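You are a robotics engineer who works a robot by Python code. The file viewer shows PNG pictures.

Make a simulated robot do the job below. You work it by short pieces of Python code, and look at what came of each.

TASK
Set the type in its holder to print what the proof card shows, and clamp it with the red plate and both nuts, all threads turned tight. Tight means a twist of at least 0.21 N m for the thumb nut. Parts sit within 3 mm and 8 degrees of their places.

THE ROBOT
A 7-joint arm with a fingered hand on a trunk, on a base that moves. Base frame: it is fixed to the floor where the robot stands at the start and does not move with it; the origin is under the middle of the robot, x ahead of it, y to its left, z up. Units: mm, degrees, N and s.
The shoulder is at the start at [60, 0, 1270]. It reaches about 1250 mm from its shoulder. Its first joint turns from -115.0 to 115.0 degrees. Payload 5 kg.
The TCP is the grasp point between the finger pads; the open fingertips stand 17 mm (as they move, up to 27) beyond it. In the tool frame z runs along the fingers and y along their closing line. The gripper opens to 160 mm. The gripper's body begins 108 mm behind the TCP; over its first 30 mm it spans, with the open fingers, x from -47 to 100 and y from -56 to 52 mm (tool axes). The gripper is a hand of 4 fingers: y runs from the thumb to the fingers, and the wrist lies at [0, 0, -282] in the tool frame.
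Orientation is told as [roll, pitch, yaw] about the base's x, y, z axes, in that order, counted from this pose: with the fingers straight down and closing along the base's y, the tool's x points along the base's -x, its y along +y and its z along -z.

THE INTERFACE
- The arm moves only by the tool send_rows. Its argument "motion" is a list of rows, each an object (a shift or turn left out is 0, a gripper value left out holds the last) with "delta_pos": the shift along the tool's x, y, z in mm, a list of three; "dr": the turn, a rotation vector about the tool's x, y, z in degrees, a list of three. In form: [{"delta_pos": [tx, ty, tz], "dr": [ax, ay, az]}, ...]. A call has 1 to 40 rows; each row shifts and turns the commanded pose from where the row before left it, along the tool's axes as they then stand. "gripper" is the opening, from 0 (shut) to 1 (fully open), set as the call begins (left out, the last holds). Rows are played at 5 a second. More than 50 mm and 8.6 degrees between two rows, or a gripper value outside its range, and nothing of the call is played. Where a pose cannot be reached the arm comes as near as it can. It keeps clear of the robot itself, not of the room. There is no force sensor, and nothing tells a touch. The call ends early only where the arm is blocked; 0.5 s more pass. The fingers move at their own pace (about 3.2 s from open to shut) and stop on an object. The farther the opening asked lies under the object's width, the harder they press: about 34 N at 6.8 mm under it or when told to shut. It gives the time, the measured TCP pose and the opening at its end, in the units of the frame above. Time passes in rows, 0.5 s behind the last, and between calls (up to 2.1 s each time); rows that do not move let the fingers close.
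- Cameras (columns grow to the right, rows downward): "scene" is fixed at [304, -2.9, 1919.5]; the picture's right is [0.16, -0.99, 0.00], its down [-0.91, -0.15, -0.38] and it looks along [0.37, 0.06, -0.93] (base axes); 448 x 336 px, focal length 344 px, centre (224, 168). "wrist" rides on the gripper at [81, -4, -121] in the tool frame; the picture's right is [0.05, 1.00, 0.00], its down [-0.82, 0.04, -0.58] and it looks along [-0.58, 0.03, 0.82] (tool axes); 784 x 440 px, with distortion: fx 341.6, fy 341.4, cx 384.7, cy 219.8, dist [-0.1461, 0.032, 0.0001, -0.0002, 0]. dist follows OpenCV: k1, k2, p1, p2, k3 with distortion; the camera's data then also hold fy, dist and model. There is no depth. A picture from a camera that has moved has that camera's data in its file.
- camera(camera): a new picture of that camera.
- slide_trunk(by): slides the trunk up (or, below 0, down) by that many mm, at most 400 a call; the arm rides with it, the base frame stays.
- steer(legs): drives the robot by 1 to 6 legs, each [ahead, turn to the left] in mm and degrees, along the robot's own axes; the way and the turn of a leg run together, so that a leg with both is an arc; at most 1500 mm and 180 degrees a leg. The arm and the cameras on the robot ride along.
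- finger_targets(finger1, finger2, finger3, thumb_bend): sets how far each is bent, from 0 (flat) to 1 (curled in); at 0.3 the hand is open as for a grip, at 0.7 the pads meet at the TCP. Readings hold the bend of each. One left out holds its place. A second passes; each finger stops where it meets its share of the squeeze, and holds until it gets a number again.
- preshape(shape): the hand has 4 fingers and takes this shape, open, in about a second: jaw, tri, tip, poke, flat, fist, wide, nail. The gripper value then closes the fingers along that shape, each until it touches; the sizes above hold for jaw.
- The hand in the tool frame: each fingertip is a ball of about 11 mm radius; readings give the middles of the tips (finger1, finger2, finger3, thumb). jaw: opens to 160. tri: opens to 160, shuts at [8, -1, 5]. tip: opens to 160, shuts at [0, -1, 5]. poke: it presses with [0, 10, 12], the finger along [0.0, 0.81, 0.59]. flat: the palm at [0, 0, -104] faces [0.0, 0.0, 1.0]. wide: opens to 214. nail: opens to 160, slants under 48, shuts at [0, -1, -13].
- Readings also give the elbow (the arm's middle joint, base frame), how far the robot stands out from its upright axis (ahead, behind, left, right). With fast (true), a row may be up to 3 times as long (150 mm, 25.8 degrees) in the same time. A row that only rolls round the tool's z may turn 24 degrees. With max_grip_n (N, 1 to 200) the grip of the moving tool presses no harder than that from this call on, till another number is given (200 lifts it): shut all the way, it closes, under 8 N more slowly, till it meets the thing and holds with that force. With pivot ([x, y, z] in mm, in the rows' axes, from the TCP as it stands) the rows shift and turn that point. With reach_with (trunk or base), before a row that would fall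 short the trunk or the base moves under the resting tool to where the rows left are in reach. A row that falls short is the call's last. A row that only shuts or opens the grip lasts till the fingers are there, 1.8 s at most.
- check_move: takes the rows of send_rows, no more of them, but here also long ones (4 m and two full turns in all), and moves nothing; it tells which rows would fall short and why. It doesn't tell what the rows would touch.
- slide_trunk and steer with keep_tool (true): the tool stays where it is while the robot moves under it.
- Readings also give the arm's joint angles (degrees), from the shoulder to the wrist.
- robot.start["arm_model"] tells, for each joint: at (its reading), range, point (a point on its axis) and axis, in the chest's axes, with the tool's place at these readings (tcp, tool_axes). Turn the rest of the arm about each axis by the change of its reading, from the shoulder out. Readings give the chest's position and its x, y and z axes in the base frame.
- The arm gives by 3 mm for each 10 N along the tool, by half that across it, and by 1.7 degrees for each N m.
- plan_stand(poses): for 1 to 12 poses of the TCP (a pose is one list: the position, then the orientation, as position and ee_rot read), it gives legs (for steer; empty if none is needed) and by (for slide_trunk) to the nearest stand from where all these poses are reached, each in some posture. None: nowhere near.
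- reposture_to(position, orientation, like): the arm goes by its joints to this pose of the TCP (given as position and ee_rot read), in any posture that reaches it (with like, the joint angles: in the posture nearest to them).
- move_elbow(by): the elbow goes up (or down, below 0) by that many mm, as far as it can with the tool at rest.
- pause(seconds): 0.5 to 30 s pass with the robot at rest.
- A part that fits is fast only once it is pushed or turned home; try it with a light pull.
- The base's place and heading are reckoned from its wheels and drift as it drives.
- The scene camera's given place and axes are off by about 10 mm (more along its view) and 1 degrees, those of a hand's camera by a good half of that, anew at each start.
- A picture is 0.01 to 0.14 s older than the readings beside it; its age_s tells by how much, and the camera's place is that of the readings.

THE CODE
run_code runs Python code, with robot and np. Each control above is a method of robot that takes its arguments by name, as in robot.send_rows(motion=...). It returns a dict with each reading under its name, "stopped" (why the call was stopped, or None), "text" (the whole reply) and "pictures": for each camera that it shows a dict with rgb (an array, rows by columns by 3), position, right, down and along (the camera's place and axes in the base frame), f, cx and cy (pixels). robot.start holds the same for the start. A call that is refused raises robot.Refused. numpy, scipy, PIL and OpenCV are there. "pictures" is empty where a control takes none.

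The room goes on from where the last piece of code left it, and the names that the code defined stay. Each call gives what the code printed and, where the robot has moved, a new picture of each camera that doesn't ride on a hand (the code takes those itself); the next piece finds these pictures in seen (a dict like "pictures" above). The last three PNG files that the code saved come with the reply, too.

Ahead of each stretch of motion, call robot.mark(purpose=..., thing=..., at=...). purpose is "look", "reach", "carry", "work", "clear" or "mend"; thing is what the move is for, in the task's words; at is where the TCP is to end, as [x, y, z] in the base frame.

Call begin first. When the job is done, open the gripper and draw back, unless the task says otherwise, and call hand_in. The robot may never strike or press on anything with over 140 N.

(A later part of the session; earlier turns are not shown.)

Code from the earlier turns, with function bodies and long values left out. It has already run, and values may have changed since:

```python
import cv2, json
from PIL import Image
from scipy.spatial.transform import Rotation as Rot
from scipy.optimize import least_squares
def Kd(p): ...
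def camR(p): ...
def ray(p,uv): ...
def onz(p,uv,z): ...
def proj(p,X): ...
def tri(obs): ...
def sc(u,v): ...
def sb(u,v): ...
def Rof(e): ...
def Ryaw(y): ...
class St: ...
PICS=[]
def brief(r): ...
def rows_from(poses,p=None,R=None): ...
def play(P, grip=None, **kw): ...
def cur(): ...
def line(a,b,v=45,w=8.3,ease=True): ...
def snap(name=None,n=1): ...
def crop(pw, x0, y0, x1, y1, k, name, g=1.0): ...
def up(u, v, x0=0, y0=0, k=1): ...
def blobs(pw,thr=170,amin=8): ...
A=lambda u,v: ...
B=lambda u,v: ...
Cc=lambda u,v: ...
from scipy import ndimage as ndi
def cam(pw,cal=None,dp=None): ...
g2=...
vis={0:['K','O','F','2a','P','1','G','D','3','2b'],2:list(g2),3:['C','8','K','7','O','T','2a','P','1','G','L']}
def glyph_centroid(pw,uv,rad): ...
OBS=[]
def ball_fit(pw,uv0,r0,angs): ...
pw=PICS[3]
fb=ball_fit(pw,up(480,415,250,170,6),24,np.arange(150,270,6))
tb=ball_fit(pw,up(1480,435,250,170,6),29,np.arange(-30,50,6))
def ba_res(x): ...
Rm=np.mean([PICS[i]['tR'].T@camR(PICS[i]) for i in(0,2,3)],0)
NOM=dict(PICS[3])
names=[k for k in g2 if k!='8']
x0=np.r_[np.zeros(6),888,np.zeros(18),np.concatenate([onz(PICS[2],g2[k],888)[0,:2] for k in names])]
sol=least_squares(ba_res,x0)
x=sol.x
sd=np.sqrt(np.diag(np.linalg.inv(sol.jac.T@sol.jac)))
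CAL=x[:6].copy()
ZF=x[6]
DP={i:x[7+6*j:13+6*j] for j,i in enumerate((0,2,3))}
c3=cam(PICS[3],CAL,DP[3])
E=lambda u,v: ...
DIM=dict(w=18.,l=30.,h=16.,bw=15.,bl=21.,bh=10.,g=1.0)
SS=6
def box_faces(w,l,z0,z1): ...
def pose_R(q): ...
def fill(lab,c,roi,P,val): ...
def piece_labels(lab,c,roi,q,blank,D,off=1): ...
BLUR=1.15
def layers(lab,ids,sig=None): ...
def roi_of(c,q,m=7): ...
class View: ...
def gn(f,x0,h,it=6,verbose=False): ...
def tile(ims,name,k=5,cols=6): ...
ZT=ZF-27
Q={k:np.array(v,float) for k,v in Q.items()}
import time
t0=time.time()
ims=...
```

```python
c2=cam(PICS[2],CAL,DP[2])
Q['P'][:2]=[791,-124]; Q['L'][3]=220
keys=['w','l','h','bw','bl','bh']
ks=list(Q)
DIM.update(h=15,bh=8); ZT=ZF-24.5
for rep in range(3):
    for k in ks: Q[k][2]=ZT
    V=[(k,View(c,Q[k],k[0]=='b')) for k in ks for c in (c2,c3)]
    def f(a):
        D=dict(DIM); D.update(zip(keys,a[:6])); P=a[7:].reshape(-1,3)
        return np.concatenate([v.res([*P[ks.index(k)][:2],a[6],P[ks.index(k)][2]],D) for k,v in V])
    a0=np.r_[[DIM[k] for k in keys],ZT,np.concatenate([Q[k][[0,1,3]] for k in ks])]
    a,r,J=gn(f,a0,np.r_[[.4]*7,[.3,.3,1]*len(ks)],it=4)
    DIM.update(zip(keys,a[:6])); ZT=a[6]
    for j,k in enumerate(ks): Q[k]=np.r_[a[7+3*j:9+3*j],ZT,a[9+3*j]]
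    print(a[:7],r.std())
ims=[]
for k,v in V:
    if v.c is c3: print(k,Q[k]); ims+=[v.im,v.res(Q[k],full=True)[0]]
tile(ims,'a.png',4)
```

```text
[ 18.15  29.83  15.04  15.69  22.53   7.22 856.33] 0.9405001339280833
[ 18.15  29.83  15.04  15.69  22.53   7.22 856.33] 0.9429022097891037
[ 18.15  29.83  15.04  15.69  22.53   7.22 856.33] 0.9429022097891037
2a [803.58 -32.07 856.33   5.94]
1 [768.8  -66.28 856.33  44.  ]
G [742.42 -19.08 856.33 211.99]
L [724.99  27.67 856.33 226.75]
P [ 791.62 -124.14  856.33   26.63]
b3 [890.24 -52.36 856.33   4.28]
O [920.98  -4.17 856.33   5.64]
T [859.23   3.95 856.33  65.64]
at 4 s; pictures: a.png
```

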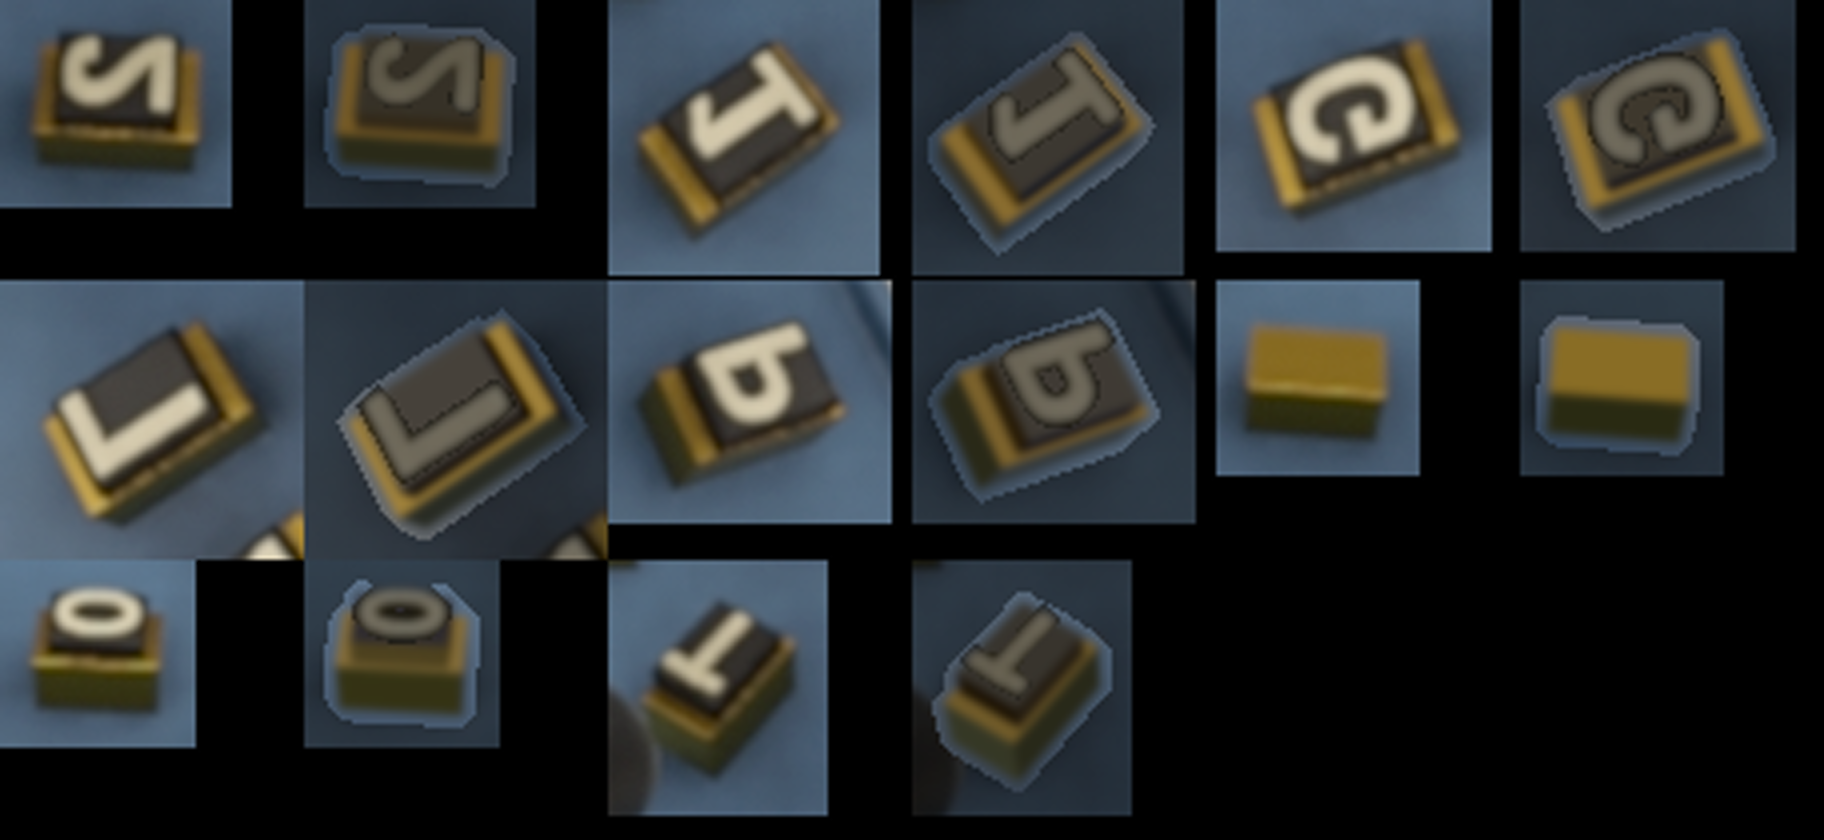

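```python
from scipy.special import ndtr
def cover(uv,X,Y,sig=0.45):
    a=np.sum(uv[:,0]*np.roll(uv[:,1],-1)-uv[:,1]*np.roll(uv[:,0],-1)); sg=1 if a>0 else -1
    e=np.roll(uv,-1,0)-uv; n=sg*np.c_[-e[:,1],e[:,0]]/(np.linalg.norm(e,axis=1)[:,None]+1e-9)
    P=[ndtr(((X-uv[i,0])*n[i,0]+(Y-uv[i,1])*n[i,1])/sig) for i in range(len(uv))]
    if len(uv)==4: return np.clip(P[0]+P[2]-1,0,1)*np.clip(P[1]+P[3]-1,0,1)
    return np.prod(P,0)
def seg(uv,X,Y,sig=0.6):
    e=uv[1]-uv[0]; L=np.linalg.norm(e); e=e/L
    t=(X-uv[0,0])*e[0]+(Y-uv[0,1])*e[1]; d=-(X-uv[0,0])*e[1]+(Y-uv[0,1])*e[0]
    return np.exp(-d*d/2/sig**2)*ndtr(t/sig)*ndtr((L-t)/sig)
BLUR=1.05
def piece_layers(c,X,Y,q,blank,D):
    R=pose_R(q); t=np.array(q[:3]); out=[]
    def bx(F):
        P=np.concatenate([f[0] for f in F])@R.T+t; uv=proj(c,P).reshape(-1,4,2); P=P.reshape(-1,4,3)
        return [cover(uv[k],X,Y) if (R@F[k][1])@(c['position']-P[k,0])>0 else np.zeros_like(X) for k in range(5)]
    b=bx(box_faces(D['w'],D['l'],0,D['h']))
    T=proj(c,box_faces(D['w']-.6,D['l']-.6,0,D['h']-.3)[4][0]@R.T+t)
    ed=[seg(T[[i,(i+1)%4]],X,Y) for i in range(4)]
    bg=np.clip(1-sum(b),0,1); out=[bg]+b+ed
    if not blank:
        k=bx(box_faces(D['bw'],D['bl'],D['h'],D['h']+D['bh'])); al=np.clip(1-sum(k),0,1)
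        out=[o*al for o in out]+k
    return out
PRI=np.array([[60,85,115]]+[[60,55,20]]*4+[[140,105,30]]+[[10,8,3]]*4+[[25,22,20]]*4+[[45,42,40]],float)
class View:
    def __init__(s,c,q,blank,occ=None,grow=3):
        s.c=c; s.blank=blank; s.roi=roi=roi_of(c,q); s.im=c['rgb'][roi[1]:roi[3],roi[0]:roi[2]].astype(np.float32)
        s.Y,s.X=[a.astype(np.float32) for a in np.mgrid[roi[1]:roi[3],roi[0]:roi[2]]]
        L=piece_layers(c,s.X,s.Y,q,blank,DIM); sil=L[0]<.5
        m=ndi.binary_dilation(sil,iterations=grow) if grow>0 else ndi.binary_erosion(sil,iterations=-grow)
        if not blank:
            mn=np.minimum(s.im[...,0],s.im[...,2]); reg=ndi.binary_dilation(L[14]>.5,iterations=3); th=max(92,0.55*mn[reg].max())
            m&=~ndi.binary_dilation((mn>th)&reg,iterations=2)
        if occ is not None: m&=~occ[roi[1]:roi[3],roi[0]:roi[2]]
        s.m=m; s.xx=((s.X-s.X.mean())/s.X.std())[m]; s.yy=((s.Y-s.Y.mean())/s.Y.std())[m]
    def res(s,q,D=None,full=False):
        L=piece_layers(s.c,s.X,s.Y,q,s.blank,D or DIM)
        Am=np.stack([cv2.GaussianBlur(l.astype(np.float32),(0,0),BLUR)[s.m] for l in L],1).astype(float); n=Am.shape[1]
        Am=np.c_[Am,Am[:,0]*s.xx,Am[:,0]*s.yy]; Yv=s.im[s.m]; pri=np.r_[PRI[:n],np.zeros((2,3))]
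        lam=np.full(n+2,1.0); lam[10:n]=6
        col=np.linalg.solve(Am.T@Am+np.diag(lam),Am.T@Yv+lam[:,None]*pri); r=Am@col-Yv
        if full:
            o=s.im.copy(); o[s.m]=Am@col; o[~s.m]*=0.4; return o,col
        return np.r_[r.ravel(),(np.sqrt(lam)[:,None]*(col-pri)).ravel()]/8
t0=time.time()
for rep in range(3):
    V=[(k,View(c,Q[k],k[0]=='b')) for k in ks for c in (c2,c3)]
    a0=np.r_[[DIM[k] for k in keys],ZT,np.concatenate([Q[k][[0,1,3]] for k in ks])]
    a,r,J=gn(f,a0,np.r_[[.1]*7,[.1,.1,.3]*len(ks)],it=3)
    DIM.update(zip(keys,a[:6])); ZT=a[6]
    for j,k in enumerate(ks): Q[k]=np.r_[a[7+3*j:9+3*j],ZT,a[9+3*j]]
    print(a[:7],r.std(),time.time()-t0)
ims=[]
for k,v in V:
    if v.c is c3: print(k,Q[k]); ims+=[v.im,v.res(Q[k],full=True)[0]]
tile(ims,'a.png',4)
```

```text
[ 17.45  29.9   16.45  15.94  22.5    7.79 855.39] 0.7816284460016452 15.693188428878784
[ 17.44  29.91  16.44  15.96  22.51   7.79 855.34] 0.7875179377085874 25.989912271499634
[ 17.44  29.91  16.44  15.97  22.51   7.79 855.35] 0.7874789423502283 33.53174567222595
2a [803.63 -31.9  855.35   6.46]
1 [768.66 -66.33 855.35  43.9 ]
G [742.47 -19.46 855.35 211.77]
L [725.2   27.32 855.35 226.4 ]
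P [ 791.41 -124.03  855.35   26.09]
b3 [890.71 -52.22 855.35   4.36]
O [921.77  -4.07 855.35   5.37]
T [859.07   3.8  855.35  64.77]
at 4 s; pictures: a.png
```

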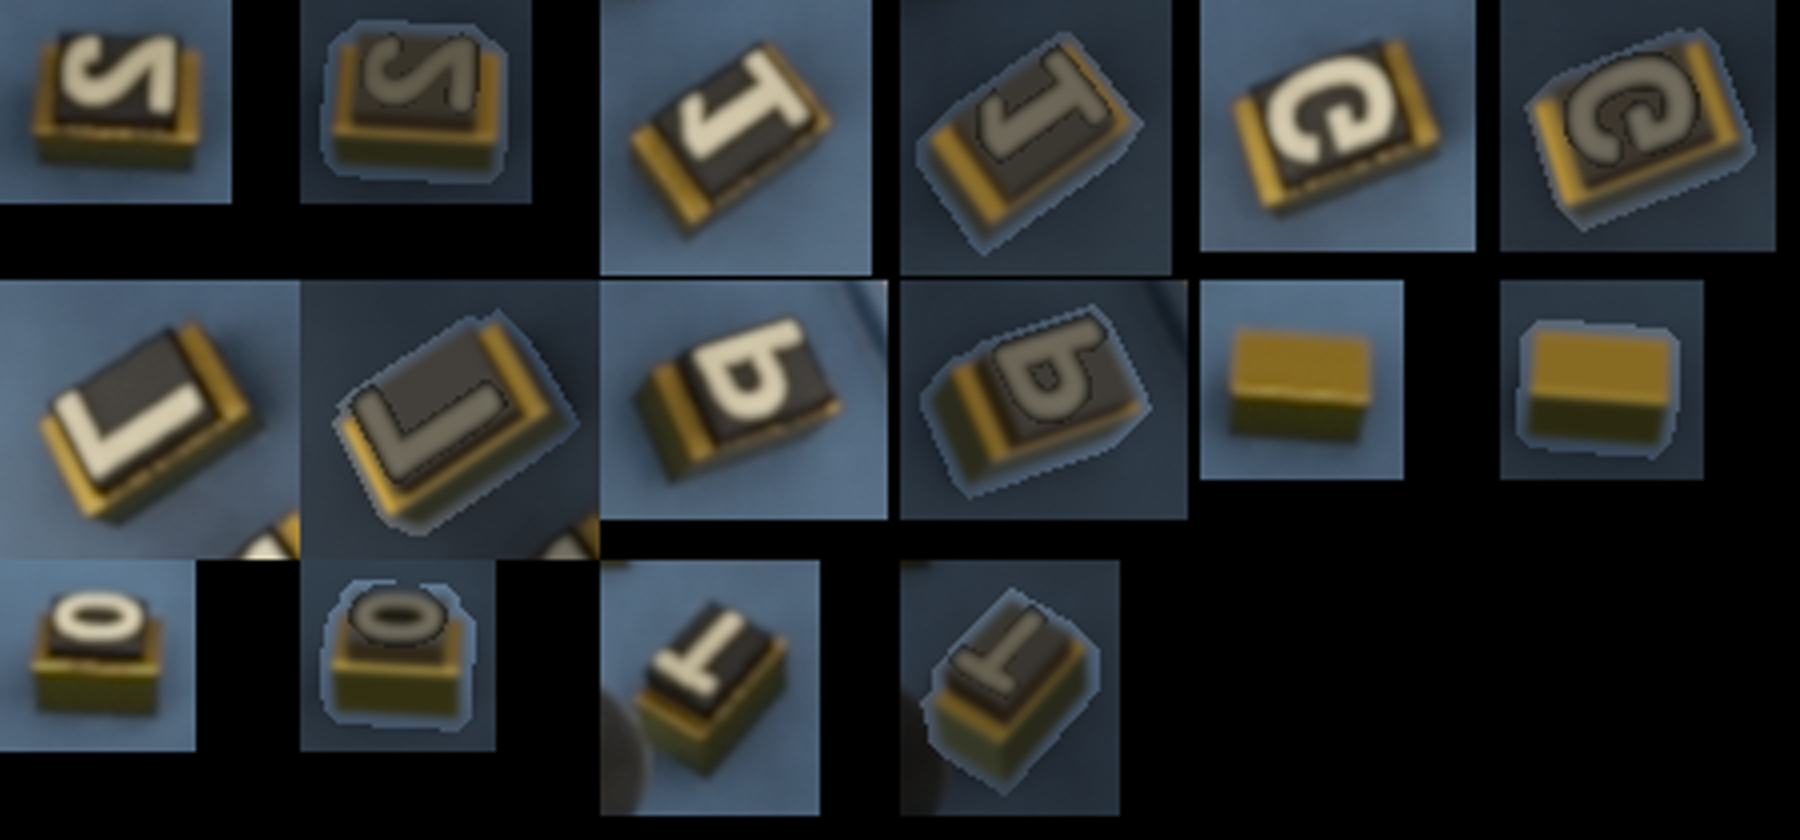

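```python
DIM.update(w=17.7,l=29.9,h=16.2,bw=16,bl=22.4,bh=7.9); ZT=855.4
def fitpiece(cs,q,blank,occs=None,reps=2,zfree=False):
    q=np.array(q,float)
    for rep in range(reps):
        V=[View(c,q,blank,None if occs is None else occs[j]) for j,c in enumerate(cs)]
        xx,r,J=gn(lambda a:np.concatenate([v.res([a[0],a[1],q[2],a[2]]) for v in V]),q[[0,1,3]],[.1,.1,.3],it=5); q[[0,1,3]]=xx
    return q,r.std(),V
init={'C':(923.5,98.6,15,(2,3)),'K':(980,-38,-25,(2,3)),'7':(906,44,95,(2,3)),'F':(840,-100,22,(2,)),'2b':(699,1,48,(2,)),'5':(653,-8,5,(2,)),'D':(692,-79,185,(2,)),'3':(718,-123,-50,(2,))}
for k,uv,yaw,ii in [('8',up(688,240,0,0,2),20,(2,3)),('4',up(570,567,0,0,2),155,(3,))]:
    X=onz(c3,uv,ZF)[0]; init[k]=(X[0],X[1],yaw,ii)
for k,uv,yaw in [('b1',B(1494,516),95),('b2',B(702,768),120)]:
    X=onz(c2,uv,ZT+16)[0]; init[k]=(X[0],X[1],yaw,(2,))
ims=[]
for k,(a,b,yw,ii) in init.items():
    Q[k],e,V=fitpiece([{2:c2,3:c3}[i] for i in ii],[a,b,ZT,yw],k[0]=='b',reps=3); print(k,Q[k],round(e,2)); ims+=[V[-1].im,V[-1].res(Q[k],full=True)[0]]
tile(ims,'a.png',4)
def rect(c,z,x0,x1,y0,y1,k=4):
    xs=np.arange(x1,x0,-1/k); ys=np.arange(y1,y0,-1/k); Xg,Yg=np.meshgrid(xs,ys,indexing='ij')
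    uv=proj(c,np.c_[Xg.ravel(),Yg.ravel(),np.full(Xg.size,z)]).reshape(*Xg.shape,2).astype(np.float32)
    return cv2.remap(c['rgb'],uv[...,0],uv[...,1],cv2.INTER_CUBIC)
def face(c,q,z=None,hw=14,k=7):
    z=DIM['h']+DIM['bh']+1 if z is None else z
    v,u=np.mgrid[hw:-hw:-1/k,-hw:hw:1/k]
    uv=proj(c,np.c_[u.ravel(),v.ravel(),np.full(u.size,z)]@pose_R(q).T+q[:3]).reshape(*u.shape,2).astype(np.float32)
    return cv2.remap(c['rgb'],uv[...,0],uv[...,1],cv2.INTER_CUBIC)
def faces(items,name,cols=8):
    T=[]
    for k,c,q in items:
        im=np.ascontiguousarray(face(c,q)[:,::-1]); cv2.putText(im,k,(2,18),0,.7,(255,60,60),2); T.append(im)
    while len(T)%cols: T.append(T[0]*0)
    Image.fromarray(np.vstack([np.hstack(T[i:i+cols]) for i in range(0,len(T),cols)])).save(name)
faces([(k,c2 if k in('F','2b','5','D','3') else c3,Q[k]) for k in Q if k[0]!='b'],'b.png')
```

```text
C [925.62  99.89 855.4   24.41] 1.27
K [982.36 -38.95 855.4  -25.41] 0.88
7 [909.34  44.38 855.4   99.21] 0.8
F [ 839.59 -100.46  855.4    26.14] 0.64
2b [699.2    1.62 855.4   50.78] 0.69
5 [653.34  -8.19 855.4    9.71] 0.82
D [692.72 -78.88 855.4  191.  ] 0.93
3 [ 718.99 -122.99  855.4   -49.65] 0.82
8 [966.96  56.58 855.4   30.9 ] 1.05
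4 [782.09  49.09 855.4  163.39] 0.72
b1 [ 728.16 -166.71  855.4    97.6 ] 0.72
b2 [672.41 -48.25 855.4  124.05] 0.99
at 4 s; pictures: a.png, b.png
```

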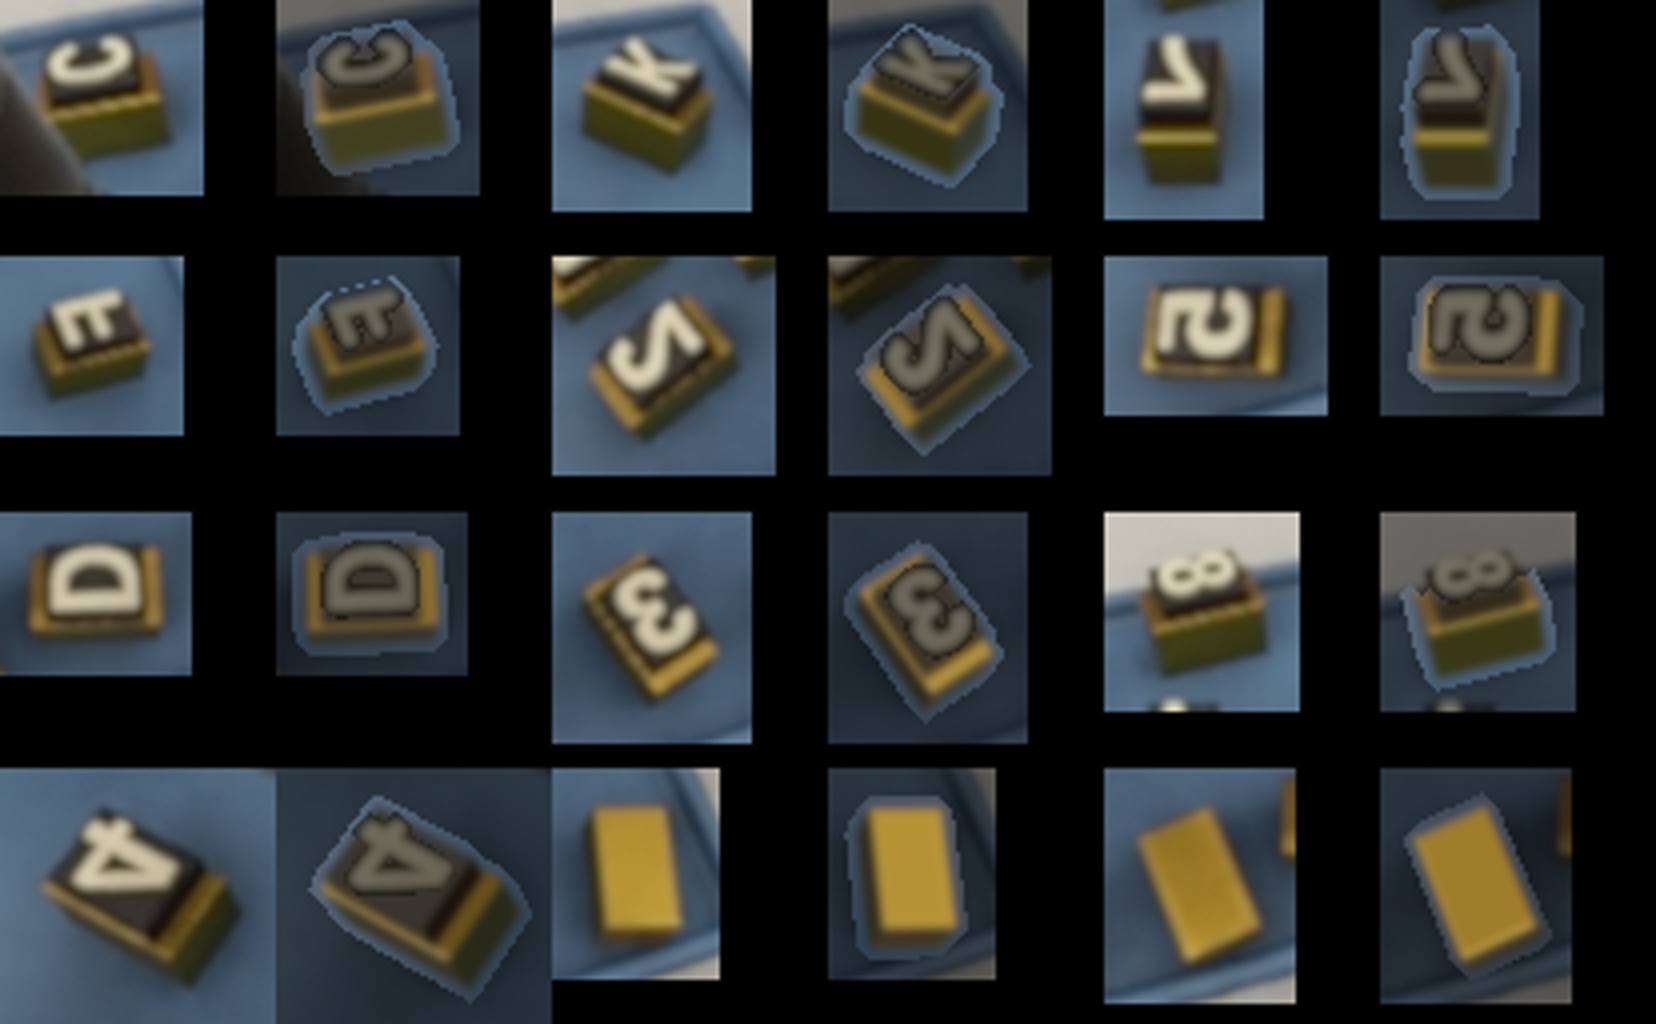

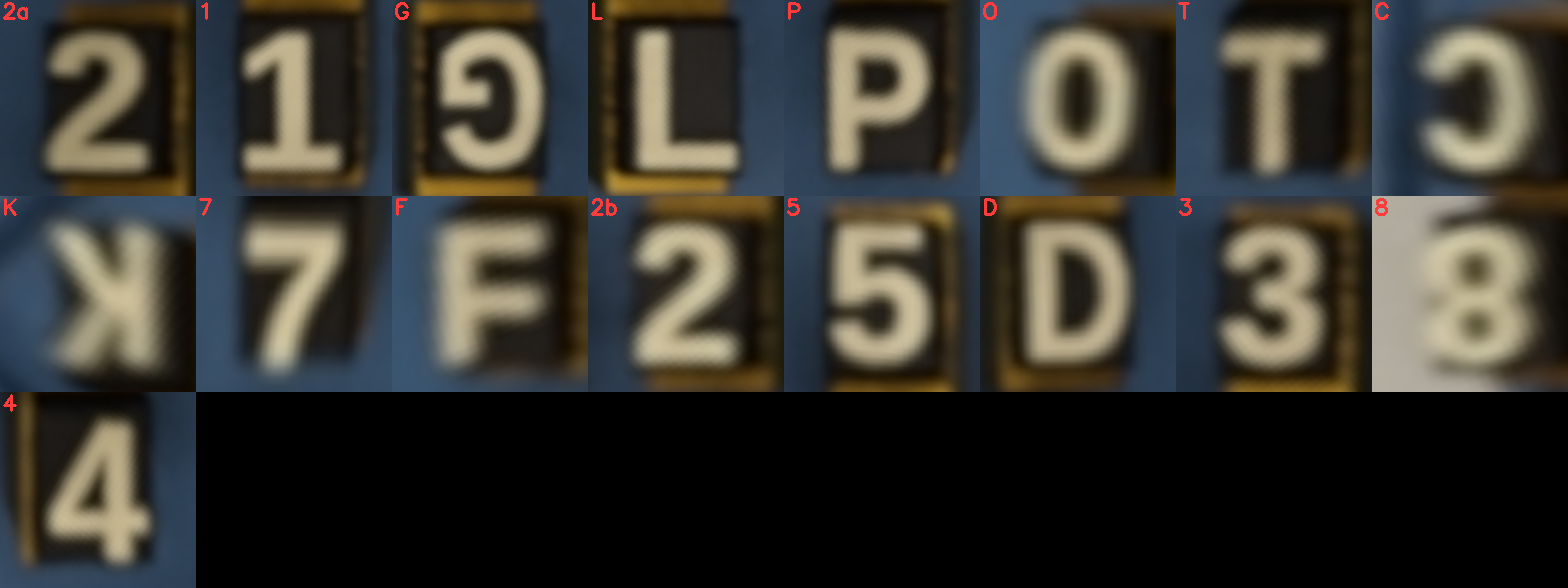

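```python
for k in 'GCK': Q[k][3]=(Q[k][3]+180)
for k in Q: Q[k][2]=ZT
r=play(line(cur(),[804,-31.8,903,6.5],v=35),grip=42/160)
print(r['fingertips'])
pw=snap(n=3)
crop(pw,0,0,784,440,2,'c.png',0.7)
c4=cam(pw); q,e,V=fitpiece([c4],Q['2a'],False); print(q,e)
print(pw['tR'].T@(pw['position']-pw['tp']))
```

```text
t 5.8 pos [804.4, -32.0, 903.1] rot [0.2, 0.2, 6.8] w 42.7 stop None | cmd [804.  -31.8 903. ] 6.5 | j [12.9, 55.8, 15.5, 87.8, -20.1, 39.4, -84.9]
[[29.8, 125.1, -15.0], [-0.4, 31.6, 7.0], [-29.8, 124.9, -14.9], [0.0, -33.5, 3.7]]
pic 4
[803.91 -32.3  855.4    6.97] 1.3759386919240153
[  79.44   -2.64 -121.03]
at 6 s; pictures: scene, c.png
```

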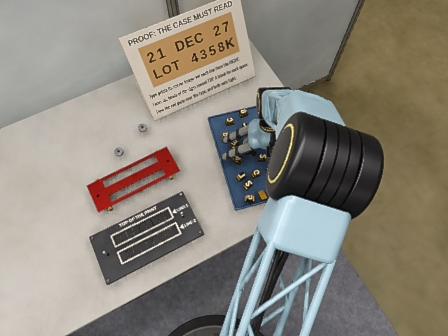

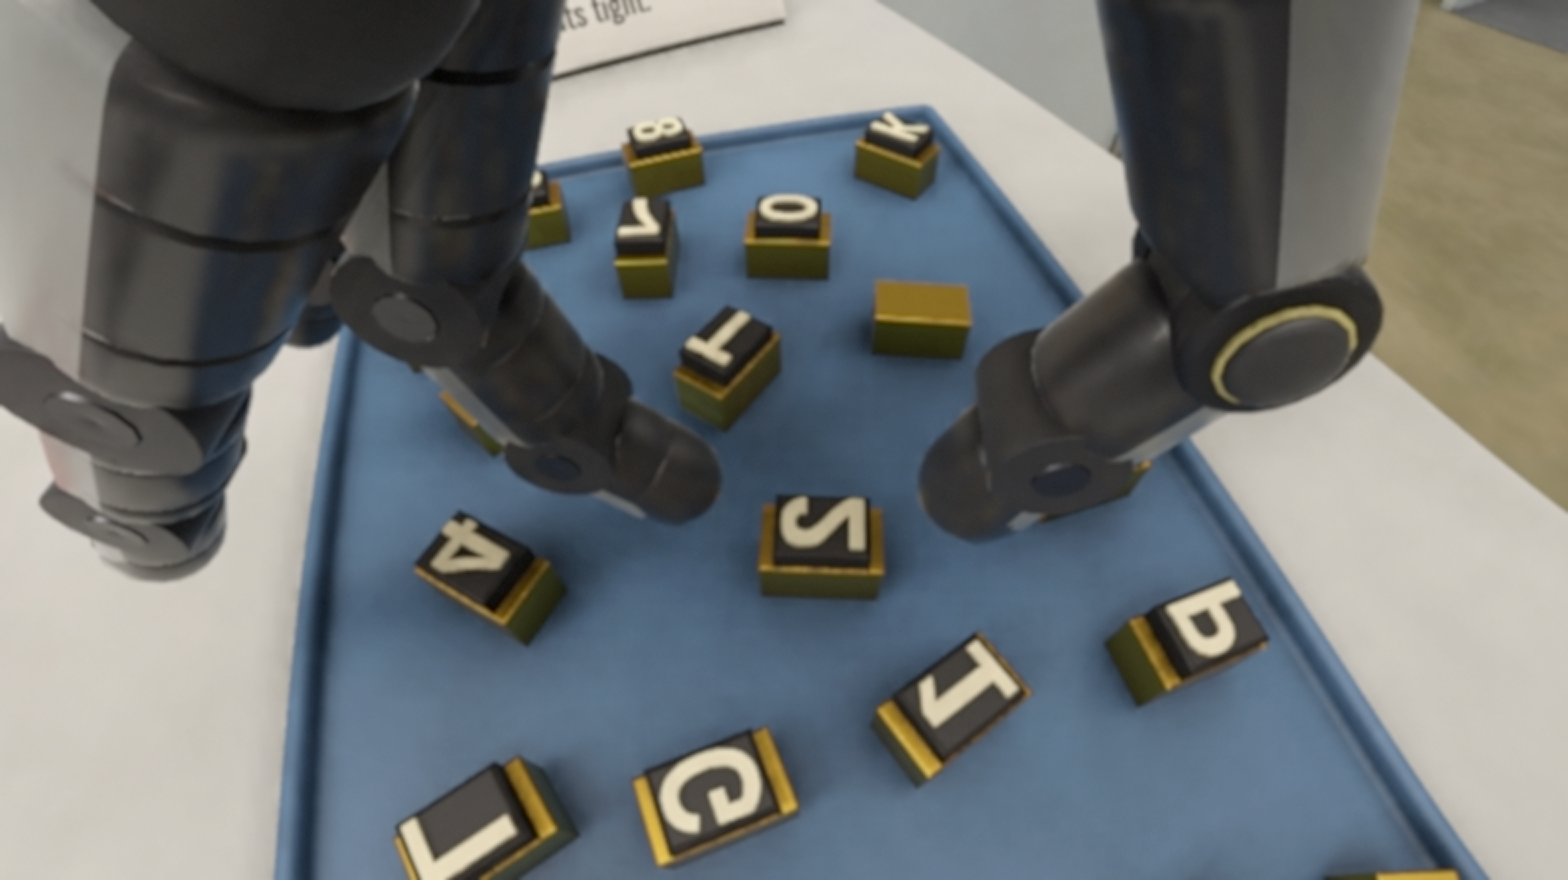

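```python
def edgepts(pw,uv0,r0,angs,w=7):
    im=cv2.GaussianBlur(pw['rgb'].astype(np.float32),(0,0),0.6); pts=[]
    for a in np.radians(angs):
        d=np.array([np.cos(a),np.sin(a)]); t=np.arange(r0-w,r0+w,.1); P=uv0+t[:,None]*d
        v=np.stack([ndi.gaussian_filter1d(ndi.map_coordinates(im[...,j],[P[:,1],P[:,0]],order=1),6) for j in range(3)])
        pts.append(P[np.argmax((np.gradient(v,axis=1)**2).sum(0))])
    return np.array(pts)
TIPOBS=[]
ims=[]
for i,j,r0,angs in [(0,3,30,range(-80,20,8)),(0,1,24,range(170,250,8)),(0,2,22,range(170,240,8)),(0,0,27,range(180,260,8)),(3,3,29,range(-50,50,8)),(4,3,29,range(-50,50,8)),(3,1,24,range(130,250,8)),(4,1,24,range(130,250,8))]:
    pw=PICS[i]; u=proj(cam(NOM),pw['tips'][j])[0]; P=edgepts(pw,u,r0,angs,5); TIPOBS.append((i,j,P))
    V=ray(cam(NOM),P); d=pw['tips'][j]-cam(NOM)['position']; print(i,j,np.linalg.norm(np.cross(V,d),axis=1).round(1))
    x0,y0=int(u[0]-40),int(u[1]-40); im=cv2.resize(pw['rgb'][y0:y0+80,x0:x0+80],None,fx=5,fy=5,interpolation=cv2.INTER_CUBIC)
    for p_ in list(P)+[u]: cv2.circle(im,tuple(int(t) for t in (p_-[x0,y0]+.5)*5),2,(255,0,0),-1)
    ims.append(im)
tile(ims,'a.png',1,4)
```

```text
0 3 [12.8 12.9 13.  13.  13.  13.  13.  13.  12.8 12.7 12.6 12.6 12.4]
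0 1 [ 9.8  9.8  9.7  9.6 12.4 11.7 12.2  9.4  9.3  9.3]
0 2 [ 9.7  9.6 12.  10.3 11.9 11.3 10.9  9.   9. ]
0 0 [ 9.1 12.4 10.4 12.4 11.2 11.8 10.4  9.5  9.5  9.5]
3 3 [13.1 14.  13.6 12.2 12.1 12.1 12.  11.7 11.7 11.8 11.9 12.1 12.1]
4 3 [12.3 12.2 12.3 12.1 12.  12.  12.2 12.2 12.2 12.1 12.2 12.2 12.3]
3 1 [10.2  9.9  9.7  9.5  9.6  9.6  9.6  9.7  9.7  9.8  9.8  9.8  9.8  9.8  9.6]
4 1 [10.3 10.2 10.2 10.1 10.2 10.3 10.4 10.3 10.3 10.1 10.1 10.1 10.   9.9  9.8]
at 6 s; pictures: a.png
```

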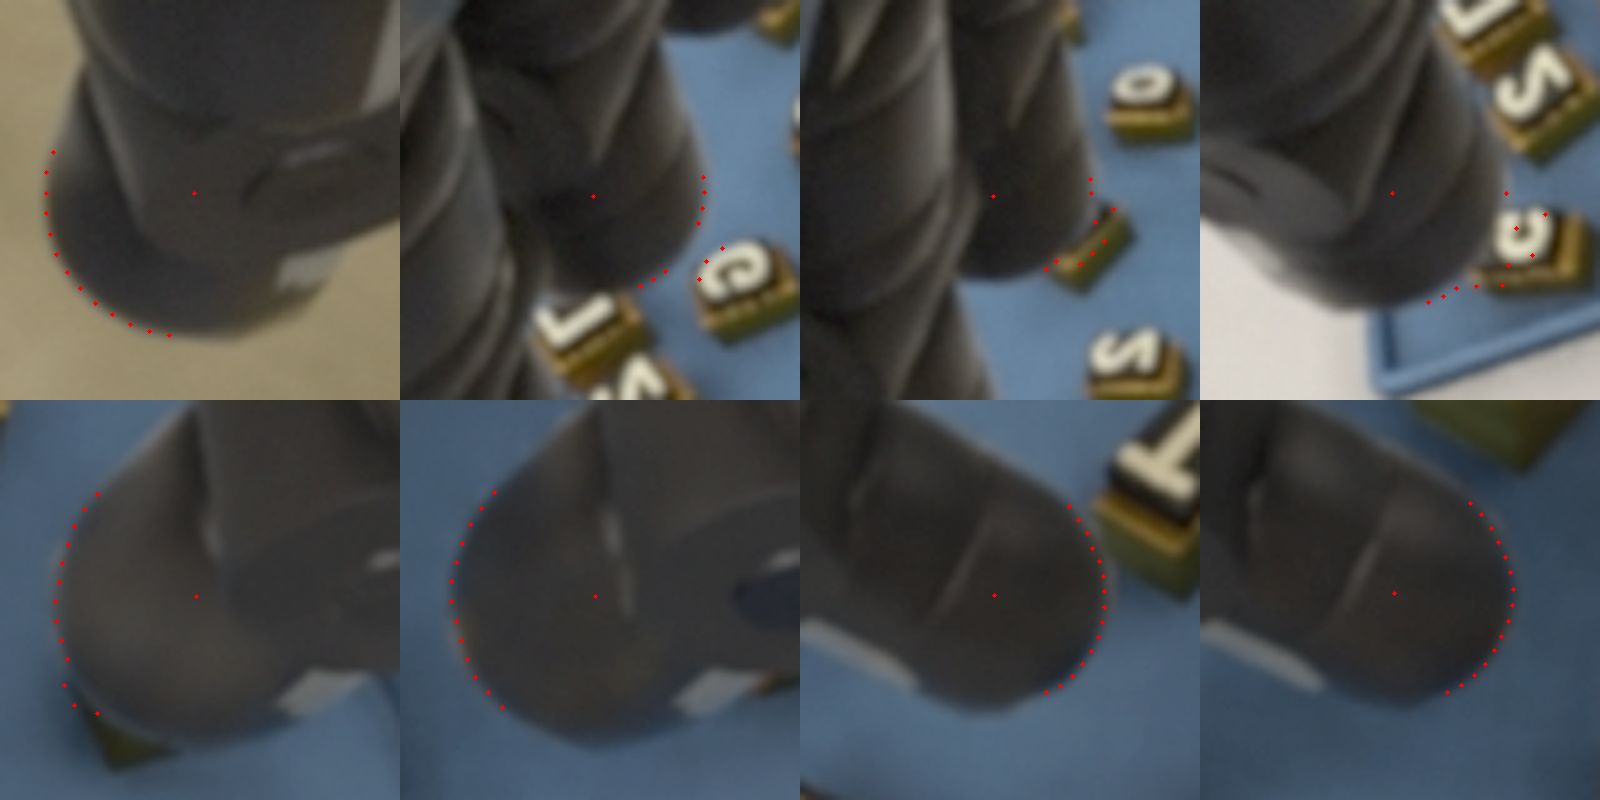

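```python
r=play(line(cur(),[803.6,-32,874.5,6.5],v=15))
print(r['fingertips'])
r=play([cur()],grip=0,max_grip_n=10)
print(r['fingertips'])
pw=snap(n=3)
crop(pw,280,150,540,330,6,'c.png',0.7)
print(pw['tR'].T@(pw['position']-pw['tp']))
```

```text
t 6.7 pos [804.3, -31.2, 874.7] rot [0.2, 0.2, 6.8] w 42.7 stop None | cmd [803.6 -32.  874.5] 6.5 | j [12.4, 58.1, 14.9, 87.3, -20.7, 37.6, -84.5]
[[29.8, 125.1, -15.0], [-0.4, 31.6, 7.0], [-29.8, 124.9, -14.9], [0.0, -33.5, 3.7]]
t 8.0 pos [803.9, -31.4, 874.6] rot [0.2, 0.2, 6.8] w 27.5 stop None | cmd [803.6 -32.  874.5] 6.5 | j [12.4, 58.1, 14.9, 87.3, -20.7, 37.5, -84.5]
[[30.3, 120.3, -10.6], [0.2, 21.8, 6.2], [-30.2, 119.4, -10.6], [-0.5, -26.2, 3.9]]
pic 5
[  79.93   -2.59 -119.73]
at 8 s; pictures: scene, c.png
```

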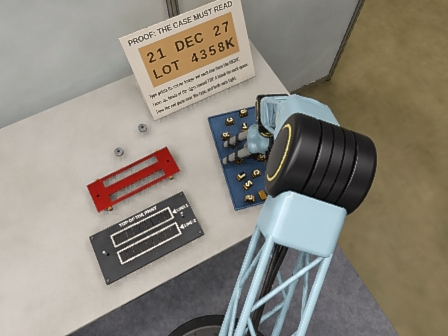

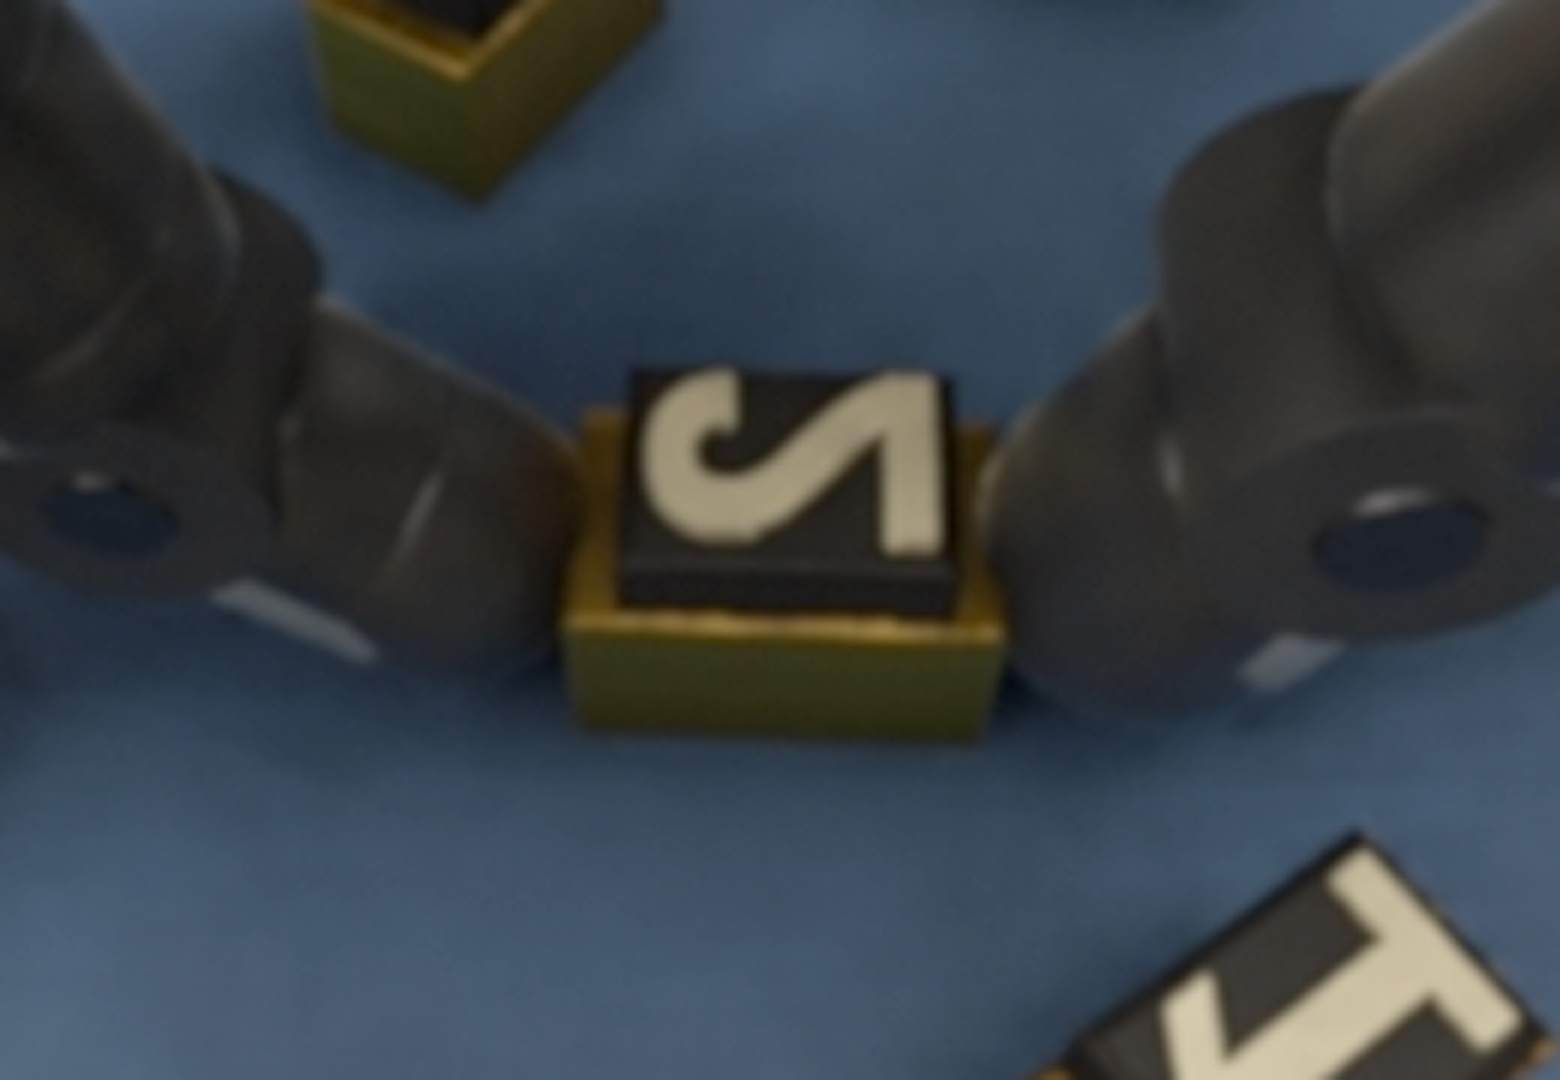

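```python
print(r['text'])
crop(pw,0,0,784,440,2,'c.png',0.7)
Image.fromarray(seen['scene']['rgb'][90:220,195:325]).resize((1040,1040),Image.BICUBIC).save('b.png')
def occ_mask(pw,c,extra=1.0):
    # pinch fingers in a tool-frame camera
    m=np.zeros((440,784),np.uint8); cn=cam(NOM)
    for j,rad,dy in ((1,11,1),(3,13,-1)):
        t=pw['tips'][j]
        for s_ in np.linspace(0,1,8):
            P=t+s_*np.array([0,dy*25,-22]); u=proj(cn,P)[0]; rr=(rad+extra)*341.5/np.linalg.norm(P-cn['position'])
            cv2.circle(m,(int(round(u[0])),int(round(u[1]))),int(round(rr)),1,-1)
    return m>0
RT=np.diag([-1.,1,-1])
def toolcam(pw):
    # camera in the "upright tool" frame: origin TCP, axes as the base at yaw 0
    c=cam(NOM); q=dict(pw)
    for k in('position','right','down','along'): q[k]=RT@c[k]
    return q
def inhand(pw,blank,q0=(0,0,-19,0,0,0),free=(0,1,3),sig=None,grow=3,reps=2,show=None):
    c=toolcam(pw); q=np.array(q0,float); q0=q.copy(); oc=occ_mask(pw,c,0.5); free=list(free)
    sig=np.array([5,5,1,5,3,3.]) if sig is None else np.array(sig,float)
    for rep in range(reps):
        v=View(c,q,blank,oc,grow)
        def f(a):
            z=q.copy(); z[free]=a; return np.r_[v.res(z),3*(a-q0[free])/sig[free]]
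        a,r_,J=gn(f,q[free],np.array([.1,.1,.1,.3,.3,.3])[free],it=6); q[free]=a
    if show: tile([v.im,v.res(q,full=True)[0]],show,7,2)
    return q,r_.std()
print(inhand(pw,False))
print(inhand(pw,False,free=range(6),sig=[5,5,5,5,5,5],show='a.png'))
c5=cam(pw); print(fitpiece([c5],Q['2a'],False,[occ_mask(pw,c5)])[:2])
for k in ('1','T','b3'): print(k,fitpiece([c5],Q[k],k[0]=='b')[:2],fitpiece([c4],Q[k],k[0]=='b')[:2],Q[k])
```

```text
clock: 8.0
position: [803.9, -31.4, 874.6]
ee_rot: [0.2, 0.2, 6.8]
grip_width: 27.5
shape: tip
bend: [0.06, 0.64, 0.06, 0.63]
fingertips: [[30.3, 120.3, -10.6], [0.2, 21.8, 6.2], [-30.2, 119.4, -10.6], [-0.5, -26.2, 3.9]]
joint angles: [12.4, 58.1, 14.9, 87.3, -20.7, 37.5, -84.5]
elbow: [499.1, -84.7, 1498.4]
joints allow a turn about the tool's z of: [310.0, -110.0]
trunk travel left (down, up): [-625.0, 365.0]
robot x, y, heading: [5.8, -2.3, 0.3]
stands out: [868.0, 310.0, 350.0, 350.0]
chest position: [0.5, -0.4, 1270.0]
chest axes: [[1.0, 0.0, -0.0002], [0.0, 1.0, 0.0], [0.0002, 0.0, 1.0]]
(array([  0.74,   0.06, -19.  ,  -0.24,   0.  ,   0.  ]), np.float64(3.223515552200607))
(array([  3.61,  -1.24, -30.51,  -0.03,  -0.3 ,  10.65]), np.float64(2.979680486617885))
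(array([805.36, -32.17, 855.4 ,   6.7 ]), np.float64(3.242834438766217))
1 (array([769.82, -66.26, 855.4 ,  43.96]), np.float64(1.1903737551664126)) (array([770.44, -66.83, 855.4 ,  44.04]), np.float64(1.1179875247546334)) [768.66 -66.33 855.4   43.9 ]
T (array([859.49,   3.56, 855.4 ,  64.89]), np.float64(0.8844762833427687)) (array([861.5 ,   4.11, 855.4 ,  64.52]), np.float64(0.656688123404175)) [859.07   3.8  855.4   64.77]
b3 (array([891.7 , -51.92, 855.4 ,   4.27]), np.float64(0.5668485625833191)) (array([893.66, -52.16, 855.4 ,   4.53]), np.float64(0.5694922105490247)) [890.71 -52.22 855.4    4.36]
at 8 s; pictures: c.png, b.png, a.png
```

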